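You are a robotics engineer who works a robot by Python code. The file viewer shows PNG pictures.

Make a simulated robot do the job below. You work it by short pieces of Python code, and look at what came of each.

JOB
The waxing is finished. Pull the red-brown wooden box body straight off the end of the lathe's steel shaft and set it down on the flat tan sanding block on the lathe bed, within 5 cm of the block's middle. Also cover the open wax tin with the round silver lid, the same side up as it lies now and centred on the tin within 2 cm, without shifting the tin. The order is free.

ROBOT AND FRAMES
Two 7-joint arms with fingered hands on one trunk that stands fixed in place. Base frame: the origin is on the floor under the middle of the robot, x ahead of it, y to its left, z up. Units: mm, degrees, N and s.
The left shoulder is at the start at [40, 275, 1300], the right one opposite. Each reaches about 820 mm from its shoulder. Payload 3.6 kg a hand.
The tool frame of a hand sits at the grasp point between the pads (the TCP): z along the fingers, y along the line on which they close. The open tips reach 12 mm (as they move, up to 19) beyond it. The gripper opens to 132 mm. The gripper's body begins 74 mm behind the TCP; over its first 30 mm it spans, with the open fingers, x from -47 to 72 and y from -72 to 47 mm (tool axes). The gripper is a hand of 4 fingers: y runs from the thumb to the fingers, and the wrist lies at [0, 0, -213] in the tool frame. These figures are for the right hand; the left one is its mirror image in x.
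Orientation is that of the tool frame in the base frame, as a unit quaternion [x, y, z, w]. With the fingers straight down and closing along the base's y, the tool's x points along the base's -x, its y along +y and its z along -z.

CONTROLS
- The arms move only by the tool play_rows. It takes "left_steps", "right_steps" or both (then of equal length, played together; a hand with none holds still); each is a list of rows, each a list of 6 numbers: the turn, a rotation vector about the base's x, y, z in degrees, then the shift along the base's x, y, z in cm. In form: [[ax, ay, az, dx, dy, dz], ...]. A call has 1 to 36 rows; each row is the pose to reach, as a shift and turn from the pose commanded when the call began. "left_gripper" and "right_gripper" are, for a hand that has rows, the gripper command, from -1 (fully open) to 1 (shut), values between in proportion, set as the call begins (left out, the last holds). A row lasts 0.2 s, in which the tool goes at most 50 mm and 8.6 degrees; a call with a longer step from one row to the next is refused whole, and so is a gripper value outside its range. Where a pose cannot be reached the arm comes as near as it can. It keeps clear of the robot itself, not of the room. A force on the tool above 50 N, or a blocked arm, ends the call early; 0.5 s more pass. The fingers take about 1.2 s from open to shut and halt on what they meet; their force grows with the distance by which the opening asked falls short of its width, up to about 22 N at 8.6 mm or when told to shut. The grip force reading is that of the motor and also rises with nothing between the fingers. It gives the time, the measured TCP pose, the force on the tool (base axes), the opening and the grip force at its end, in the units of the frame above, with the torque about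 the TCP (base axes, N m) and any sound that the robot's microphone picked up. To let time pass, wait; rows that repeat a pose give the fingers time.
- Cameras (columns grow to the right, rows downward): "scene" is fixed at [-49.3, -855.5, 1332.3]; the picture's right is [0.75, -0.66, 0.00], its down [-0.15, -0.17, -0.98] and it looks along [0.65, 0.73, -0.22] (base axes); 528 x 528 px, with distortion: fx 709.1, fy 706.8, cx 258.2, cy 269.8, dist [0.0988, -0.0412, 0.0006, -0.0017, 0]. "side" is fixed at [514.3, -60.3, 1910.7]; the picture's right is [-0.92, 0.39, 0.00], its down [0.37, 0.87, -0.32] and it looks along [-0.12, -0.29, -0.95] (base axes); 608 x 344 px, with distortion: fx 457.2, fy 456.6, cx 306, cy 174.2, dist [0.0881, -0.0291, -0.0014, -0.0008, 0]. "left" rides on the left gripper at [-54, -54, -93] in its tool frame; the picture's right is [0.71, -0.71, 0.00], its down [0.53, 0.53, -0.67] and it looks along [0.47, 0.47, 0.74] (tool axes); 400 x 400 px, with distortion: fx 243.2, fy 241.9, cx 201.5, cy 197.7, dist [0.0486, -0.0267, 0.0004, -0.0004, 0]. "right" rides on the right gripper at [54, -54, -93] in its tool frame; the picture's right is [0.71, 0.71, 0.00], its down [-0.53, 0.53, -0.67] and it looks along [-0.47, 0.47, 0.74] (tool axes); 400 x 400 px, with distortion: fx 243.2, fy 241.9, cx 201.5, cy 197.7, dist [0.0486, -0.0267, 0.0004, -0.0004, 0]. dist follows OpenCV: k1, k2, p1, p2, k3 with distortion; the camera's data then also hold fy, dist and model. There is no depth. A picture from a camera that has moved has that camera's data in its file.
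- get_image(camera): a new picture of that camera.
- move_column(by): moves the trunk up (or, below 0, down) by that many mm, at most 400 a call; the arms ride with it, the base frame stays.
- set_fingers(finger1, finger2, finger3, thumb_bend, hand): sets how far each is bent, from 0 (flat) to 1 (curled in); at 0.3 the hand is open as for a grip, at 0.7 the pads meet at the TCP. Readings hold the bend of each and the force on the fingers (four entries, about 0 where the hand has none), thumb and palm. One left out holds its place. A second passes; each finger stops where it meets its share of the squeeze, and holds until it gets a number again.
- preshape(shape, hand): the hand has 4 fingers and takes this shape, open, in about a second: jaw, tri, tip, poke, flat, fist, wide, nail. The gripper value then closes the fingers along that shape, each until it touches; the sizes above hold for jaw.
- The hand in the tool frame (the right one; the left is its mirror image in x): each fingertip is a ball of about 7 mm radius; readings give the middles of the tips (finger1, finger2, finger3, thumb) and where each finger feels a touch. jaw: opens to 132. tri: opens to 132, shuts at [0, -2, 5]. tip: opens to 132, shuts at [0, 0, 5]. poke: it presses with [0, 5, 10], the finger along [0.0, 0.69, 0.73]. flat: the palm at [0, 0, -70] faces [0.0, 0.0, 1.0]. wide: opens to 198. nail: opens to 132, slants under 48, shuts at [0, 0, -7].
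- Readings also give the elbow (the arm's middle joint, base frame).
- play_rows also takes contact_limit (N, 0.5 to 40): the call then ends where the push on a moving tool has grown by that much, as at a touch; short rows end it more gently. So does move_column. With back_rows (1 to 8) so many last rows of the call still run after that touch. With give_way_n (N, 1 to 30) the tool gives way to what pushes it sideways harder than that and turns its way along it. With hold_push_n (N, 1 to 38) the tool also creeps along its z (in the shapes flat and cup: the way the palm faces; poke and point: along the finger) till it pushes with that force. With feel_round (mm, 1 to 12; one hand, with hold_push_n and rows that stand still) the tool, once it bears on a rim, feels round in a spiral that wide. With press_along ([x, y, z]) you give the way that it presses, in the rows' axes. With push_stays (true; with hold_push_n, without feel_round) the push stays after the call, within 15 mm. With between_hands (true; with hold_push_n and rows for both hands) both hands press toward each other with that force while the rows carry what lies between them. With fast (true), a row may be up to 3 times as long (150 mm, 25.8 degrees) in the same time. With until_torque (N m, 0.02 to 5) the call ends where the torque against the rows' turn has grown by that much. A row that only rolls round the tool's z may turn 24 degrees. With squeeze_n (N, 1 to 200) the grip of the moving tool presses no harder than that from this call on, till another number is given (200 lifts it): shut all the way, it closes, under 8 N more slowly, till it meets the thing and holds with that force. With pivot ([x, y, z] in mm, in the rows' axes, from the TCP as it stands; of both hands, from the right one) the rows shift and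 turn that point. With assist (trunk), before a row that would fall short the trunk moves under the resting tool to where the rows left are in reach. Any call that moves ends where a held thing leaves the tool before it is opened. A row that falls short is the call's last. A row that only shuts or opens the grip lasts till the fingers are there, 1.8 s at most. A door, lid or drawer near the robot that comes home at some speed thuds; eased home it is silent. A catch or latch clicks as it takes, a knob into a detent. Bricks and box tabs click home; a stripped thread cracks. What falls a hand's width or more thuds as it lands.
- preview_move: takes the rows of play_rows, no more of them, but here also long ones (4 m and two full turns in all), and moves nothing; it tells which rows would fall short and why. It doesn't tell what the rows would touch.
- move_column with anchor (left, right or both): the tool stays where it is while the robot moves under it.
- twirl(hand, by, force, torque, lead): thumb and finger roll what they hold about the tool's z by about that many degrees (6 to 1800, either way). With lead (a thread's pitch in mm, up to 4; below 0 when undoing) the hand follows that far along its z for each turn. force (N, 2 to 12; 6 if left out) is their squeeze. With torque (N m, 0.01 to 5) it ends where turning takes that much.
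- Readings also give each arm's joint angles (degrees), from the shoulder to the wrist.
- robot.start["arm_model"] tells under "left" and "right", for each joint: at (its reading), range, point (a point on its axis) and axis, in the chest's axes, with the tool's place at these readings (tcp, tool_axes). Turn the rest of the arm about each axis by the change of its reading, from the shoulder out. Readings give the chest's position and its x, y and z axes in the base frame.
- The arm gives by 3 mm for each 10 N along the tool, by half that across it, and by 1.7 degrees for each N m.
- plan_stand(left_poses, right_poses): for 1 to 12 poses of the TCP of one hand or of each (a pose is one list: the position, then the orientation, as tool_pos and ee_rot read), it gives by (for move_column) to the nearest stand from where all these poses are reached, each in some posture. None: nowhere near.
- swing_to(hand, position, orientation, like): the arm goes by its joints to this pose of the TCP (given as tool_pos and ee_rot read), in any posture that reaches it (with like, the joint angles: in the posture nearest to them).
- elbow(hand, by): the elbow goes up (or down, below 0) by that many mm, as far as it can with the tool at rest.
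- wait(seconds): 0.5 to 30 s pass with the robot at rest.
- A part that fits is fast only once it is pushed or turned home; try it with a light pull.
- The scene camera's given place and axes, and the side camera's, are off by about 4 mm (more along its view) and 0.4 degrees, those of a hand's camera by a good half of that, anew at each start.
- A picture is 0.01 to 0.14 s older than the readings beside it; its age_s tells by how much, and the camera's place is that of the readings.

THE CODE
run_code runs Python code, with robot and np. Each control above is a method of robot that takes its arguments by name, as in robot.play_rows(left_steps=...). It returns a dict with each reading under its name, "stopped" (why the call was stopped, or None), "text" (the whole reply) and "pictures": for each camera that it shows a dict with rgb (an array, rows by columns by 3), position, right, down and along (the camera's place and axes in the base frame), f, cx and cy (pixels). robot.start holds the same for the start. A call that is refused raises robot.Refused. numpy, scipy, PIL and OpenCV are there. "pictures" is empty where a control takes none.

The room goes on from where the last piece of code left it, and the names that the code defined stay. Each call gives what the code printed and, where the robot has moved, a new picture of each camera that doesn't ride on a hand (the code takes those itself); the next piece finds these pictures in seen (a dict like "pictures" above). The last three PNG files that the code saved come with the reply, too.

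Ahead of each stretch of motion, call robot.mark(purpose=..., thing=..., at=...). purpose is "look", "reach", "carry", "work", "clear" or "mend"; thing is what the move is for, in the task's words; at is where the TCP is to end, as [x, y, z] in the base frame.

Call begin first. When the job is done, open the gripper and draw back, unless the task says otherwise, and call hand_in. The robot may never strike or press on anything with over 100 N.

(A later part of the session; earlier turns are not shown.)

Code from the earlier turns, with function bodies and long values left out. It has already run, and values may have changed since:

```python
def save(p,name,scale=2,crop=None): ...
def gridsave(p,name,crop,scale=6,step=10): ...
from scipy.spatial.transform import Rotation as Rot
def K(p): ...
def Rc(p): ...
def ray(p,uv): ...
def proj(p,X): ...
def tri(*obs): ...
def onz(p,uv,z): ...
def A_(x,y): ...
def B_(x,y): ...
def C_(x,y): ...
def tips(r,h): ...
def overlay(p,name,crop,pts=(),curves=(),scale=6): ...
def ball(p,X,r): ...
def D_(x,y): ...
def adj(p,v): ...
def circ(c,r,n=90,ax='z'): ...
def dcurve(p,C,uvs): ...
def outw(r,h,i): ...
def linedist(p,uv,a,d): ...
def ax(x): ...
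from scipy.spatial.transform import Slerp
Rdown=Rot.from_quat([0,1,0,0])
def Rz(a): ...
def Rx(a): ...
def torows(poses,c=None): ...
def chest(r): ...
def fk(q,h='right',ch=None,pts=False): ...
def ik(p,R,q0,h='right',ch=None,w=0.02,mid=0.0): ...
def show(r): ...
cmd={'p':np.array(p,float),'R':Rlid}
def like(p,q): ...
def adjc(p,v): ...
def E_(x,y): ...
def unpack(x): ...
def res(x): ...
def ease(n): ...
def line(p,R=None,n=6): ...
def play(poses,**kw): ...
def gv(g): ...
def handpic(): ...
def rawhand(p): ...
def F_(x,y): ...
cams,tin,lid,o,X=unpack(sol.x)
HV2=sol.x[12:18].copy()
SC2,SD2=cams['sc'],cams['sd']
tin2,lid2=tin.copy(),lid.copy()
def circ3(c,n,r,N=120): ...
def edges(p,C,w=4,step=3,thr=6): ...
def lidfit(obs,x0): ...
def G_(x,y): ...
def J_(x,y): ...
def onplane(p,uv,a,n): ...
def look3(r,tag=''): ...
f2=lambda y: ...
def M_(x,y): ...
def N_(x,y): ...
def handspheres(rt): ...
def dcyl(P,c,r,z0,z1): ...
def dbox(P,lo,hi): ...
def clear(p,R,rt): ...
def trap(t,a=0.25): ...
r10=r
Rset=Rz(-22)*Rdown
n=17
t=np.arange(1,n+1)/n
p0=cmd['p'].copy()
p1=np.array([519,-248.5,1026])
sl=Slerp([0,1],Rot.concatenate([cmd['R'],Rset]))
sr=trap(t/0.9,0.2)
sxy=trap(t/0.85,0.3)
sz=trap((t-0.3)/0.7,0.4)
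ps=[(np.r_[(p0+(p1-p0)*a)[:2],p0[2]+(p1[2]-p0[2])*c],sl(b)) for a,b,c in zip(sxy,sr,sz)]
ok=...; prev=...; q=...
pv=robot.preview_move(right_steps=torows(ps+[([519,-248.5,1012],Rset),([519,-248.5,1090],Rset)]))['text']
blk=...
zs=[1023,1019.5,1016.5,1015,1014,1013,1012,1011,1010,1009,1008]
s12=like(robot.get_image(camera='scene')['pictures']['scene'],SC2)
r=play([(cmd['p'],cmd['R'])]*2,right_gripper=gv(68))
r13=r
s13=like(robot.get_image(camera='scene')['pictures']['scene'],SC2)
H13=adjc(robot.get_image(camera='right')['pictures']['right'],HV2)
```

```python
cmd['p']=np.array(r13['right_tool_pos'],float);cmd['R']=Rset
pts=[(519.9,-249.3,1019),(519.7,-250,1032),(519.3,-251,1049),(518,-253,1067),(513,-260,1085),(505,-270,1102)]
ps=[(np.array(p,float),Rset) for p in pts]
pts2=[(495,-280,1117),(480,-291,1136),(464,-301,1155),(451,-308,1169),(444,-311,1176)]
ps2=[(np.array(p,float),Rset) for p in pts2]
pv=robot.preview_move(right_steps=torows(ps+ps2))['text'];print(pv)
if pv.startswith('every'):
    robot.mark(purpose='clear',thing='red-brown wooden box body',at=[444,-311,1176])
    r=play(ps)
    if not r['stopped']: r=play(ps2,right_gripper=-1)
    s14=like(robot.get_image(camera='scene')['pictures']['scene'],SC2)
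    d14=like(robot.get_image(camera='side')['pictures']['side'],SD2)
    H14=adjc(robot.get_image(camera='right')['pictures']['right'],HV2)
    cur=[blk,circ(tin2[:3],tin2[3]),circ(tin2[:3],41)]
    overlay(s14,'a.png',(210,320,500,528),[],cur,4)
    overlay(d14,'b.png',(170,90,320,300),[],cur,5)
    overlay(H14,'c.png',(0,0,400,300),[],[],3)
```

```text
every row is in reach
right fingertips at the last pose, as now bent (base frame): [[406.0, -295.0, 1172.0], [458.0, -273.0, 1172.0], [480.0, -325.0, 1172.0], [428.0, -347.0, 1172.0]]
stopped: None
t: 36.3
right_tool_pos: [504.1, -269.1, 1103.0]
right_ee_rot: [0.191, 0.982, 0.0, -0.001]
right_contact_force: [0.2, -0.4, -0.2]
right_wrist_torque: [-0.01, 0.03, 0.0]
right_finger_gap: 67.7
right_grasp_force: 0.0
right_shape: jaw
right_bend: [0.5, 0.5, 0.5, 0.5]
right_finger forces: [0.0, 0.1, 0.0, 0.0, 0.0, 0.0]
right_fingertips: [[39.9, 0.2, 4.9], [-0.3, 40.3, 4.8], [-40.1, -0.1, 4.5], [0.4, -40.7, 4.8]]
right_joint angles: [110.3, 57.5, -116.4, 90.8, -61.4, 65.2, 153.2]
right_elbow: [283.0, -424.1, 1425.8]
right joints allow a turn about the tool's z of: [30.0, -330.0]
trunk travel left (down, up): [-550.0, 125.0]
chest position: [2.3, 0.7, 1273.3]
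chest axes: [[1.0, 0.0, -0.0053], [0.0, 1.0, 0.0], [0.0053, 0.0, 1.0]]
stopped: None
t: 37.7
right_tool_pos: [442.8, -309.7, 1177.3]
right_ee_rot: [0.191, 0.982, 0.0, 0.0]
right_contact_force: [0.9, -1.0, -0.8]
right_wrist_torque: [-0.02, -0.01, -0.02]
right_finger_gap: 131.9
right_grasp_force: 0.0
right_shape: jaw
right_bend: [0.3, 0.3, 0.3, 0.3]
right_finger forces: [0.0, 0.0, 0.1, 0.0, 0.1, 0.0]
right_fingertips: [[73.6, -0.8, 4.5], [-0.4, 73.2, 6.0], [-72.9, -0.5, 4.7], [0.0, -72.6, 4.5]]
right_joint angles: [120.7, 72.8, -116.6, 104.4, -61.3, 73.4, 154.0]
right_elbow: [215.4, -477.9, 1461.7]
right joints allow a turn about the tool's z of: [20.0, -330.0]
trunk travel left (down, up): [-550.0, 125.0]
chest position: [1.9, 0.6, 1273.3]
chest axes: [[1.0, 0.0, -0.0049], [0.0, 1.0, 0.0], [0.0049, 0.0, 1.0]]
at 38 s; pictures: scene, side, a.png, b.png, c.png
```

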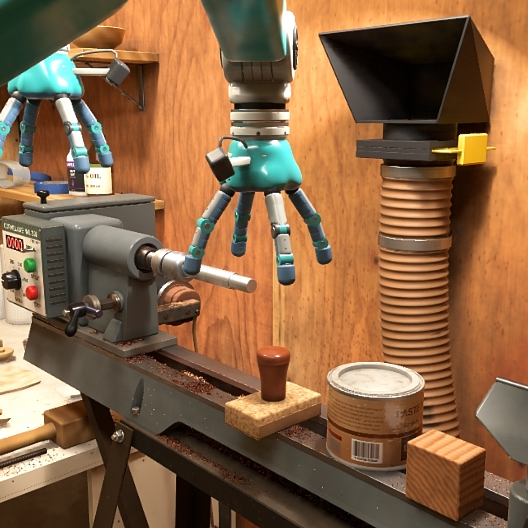

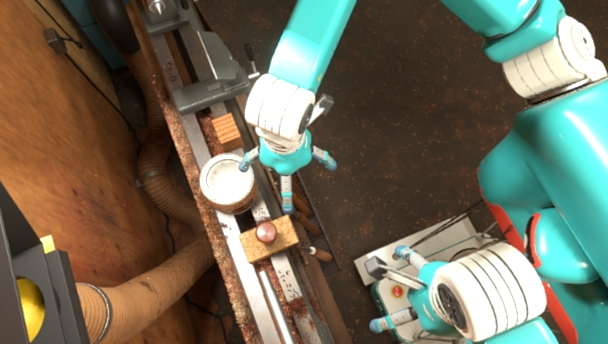

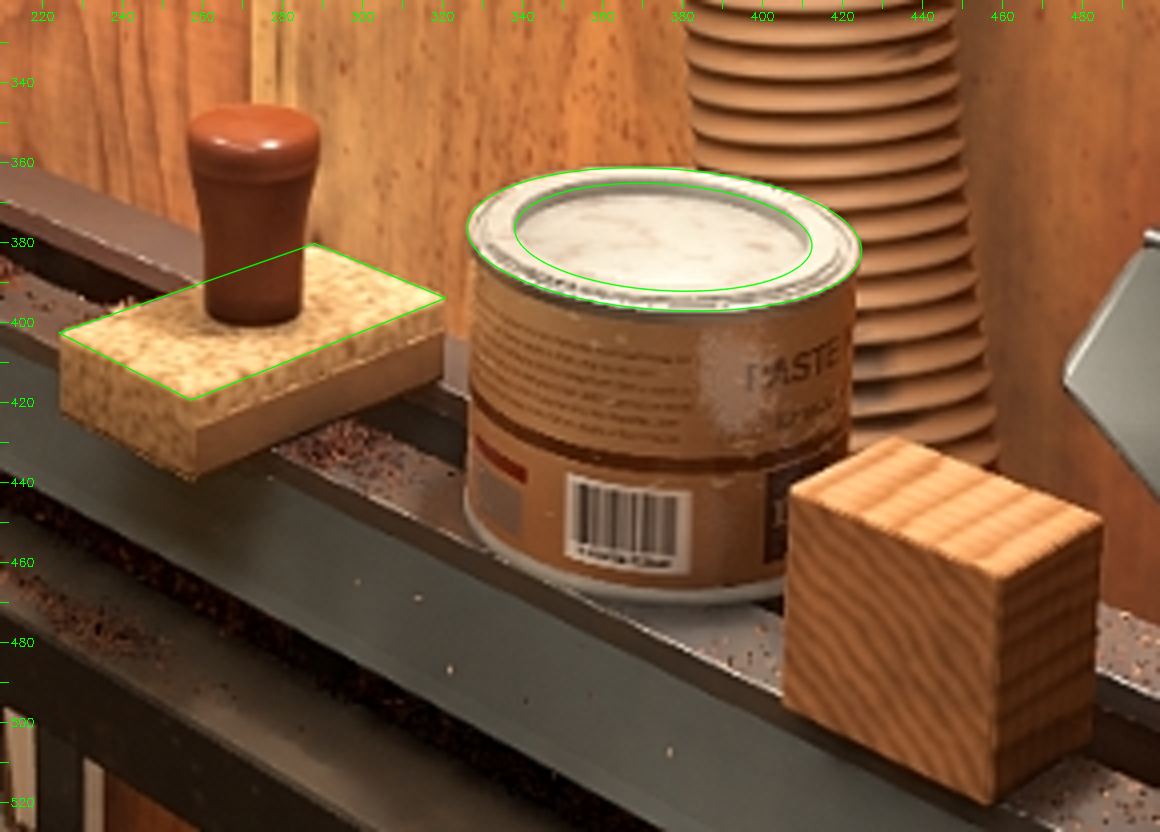

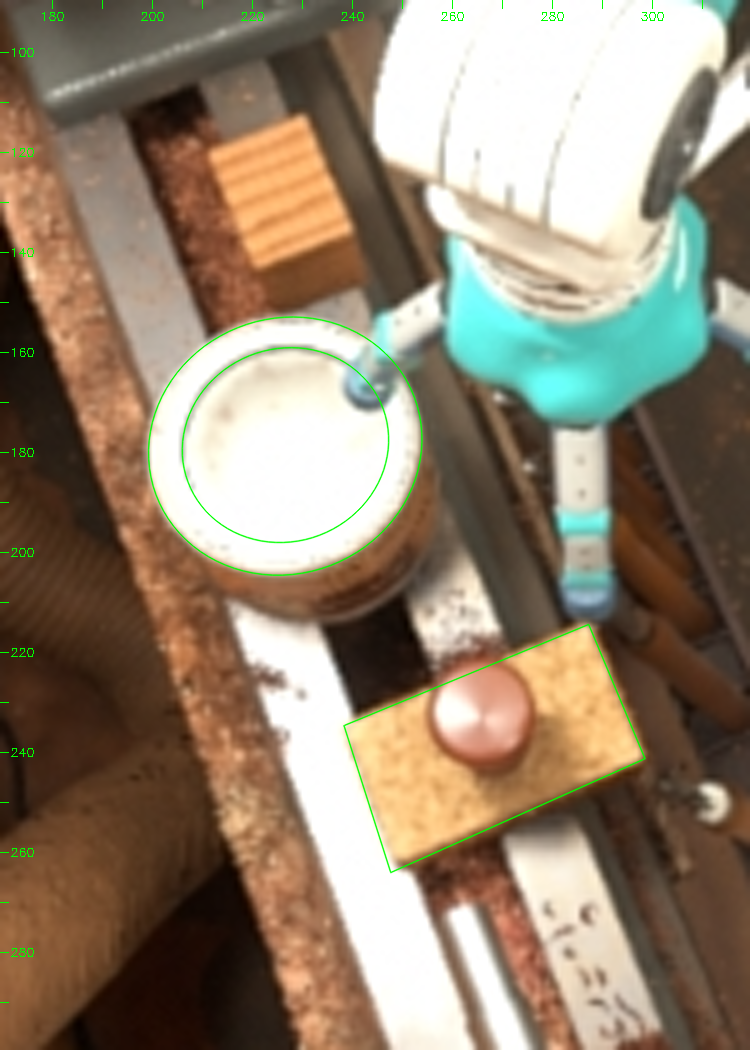

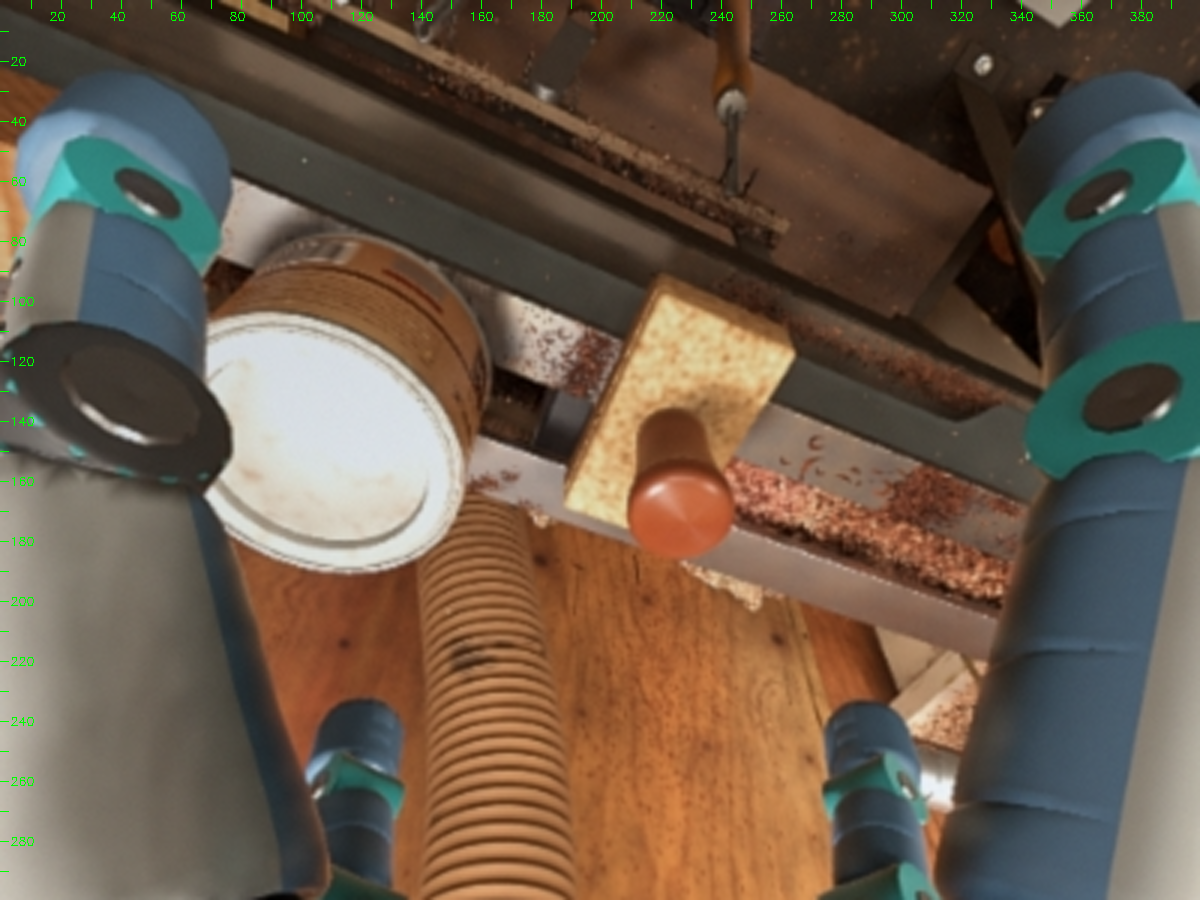

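Request:
hand_in()

```text
Handed in.
```

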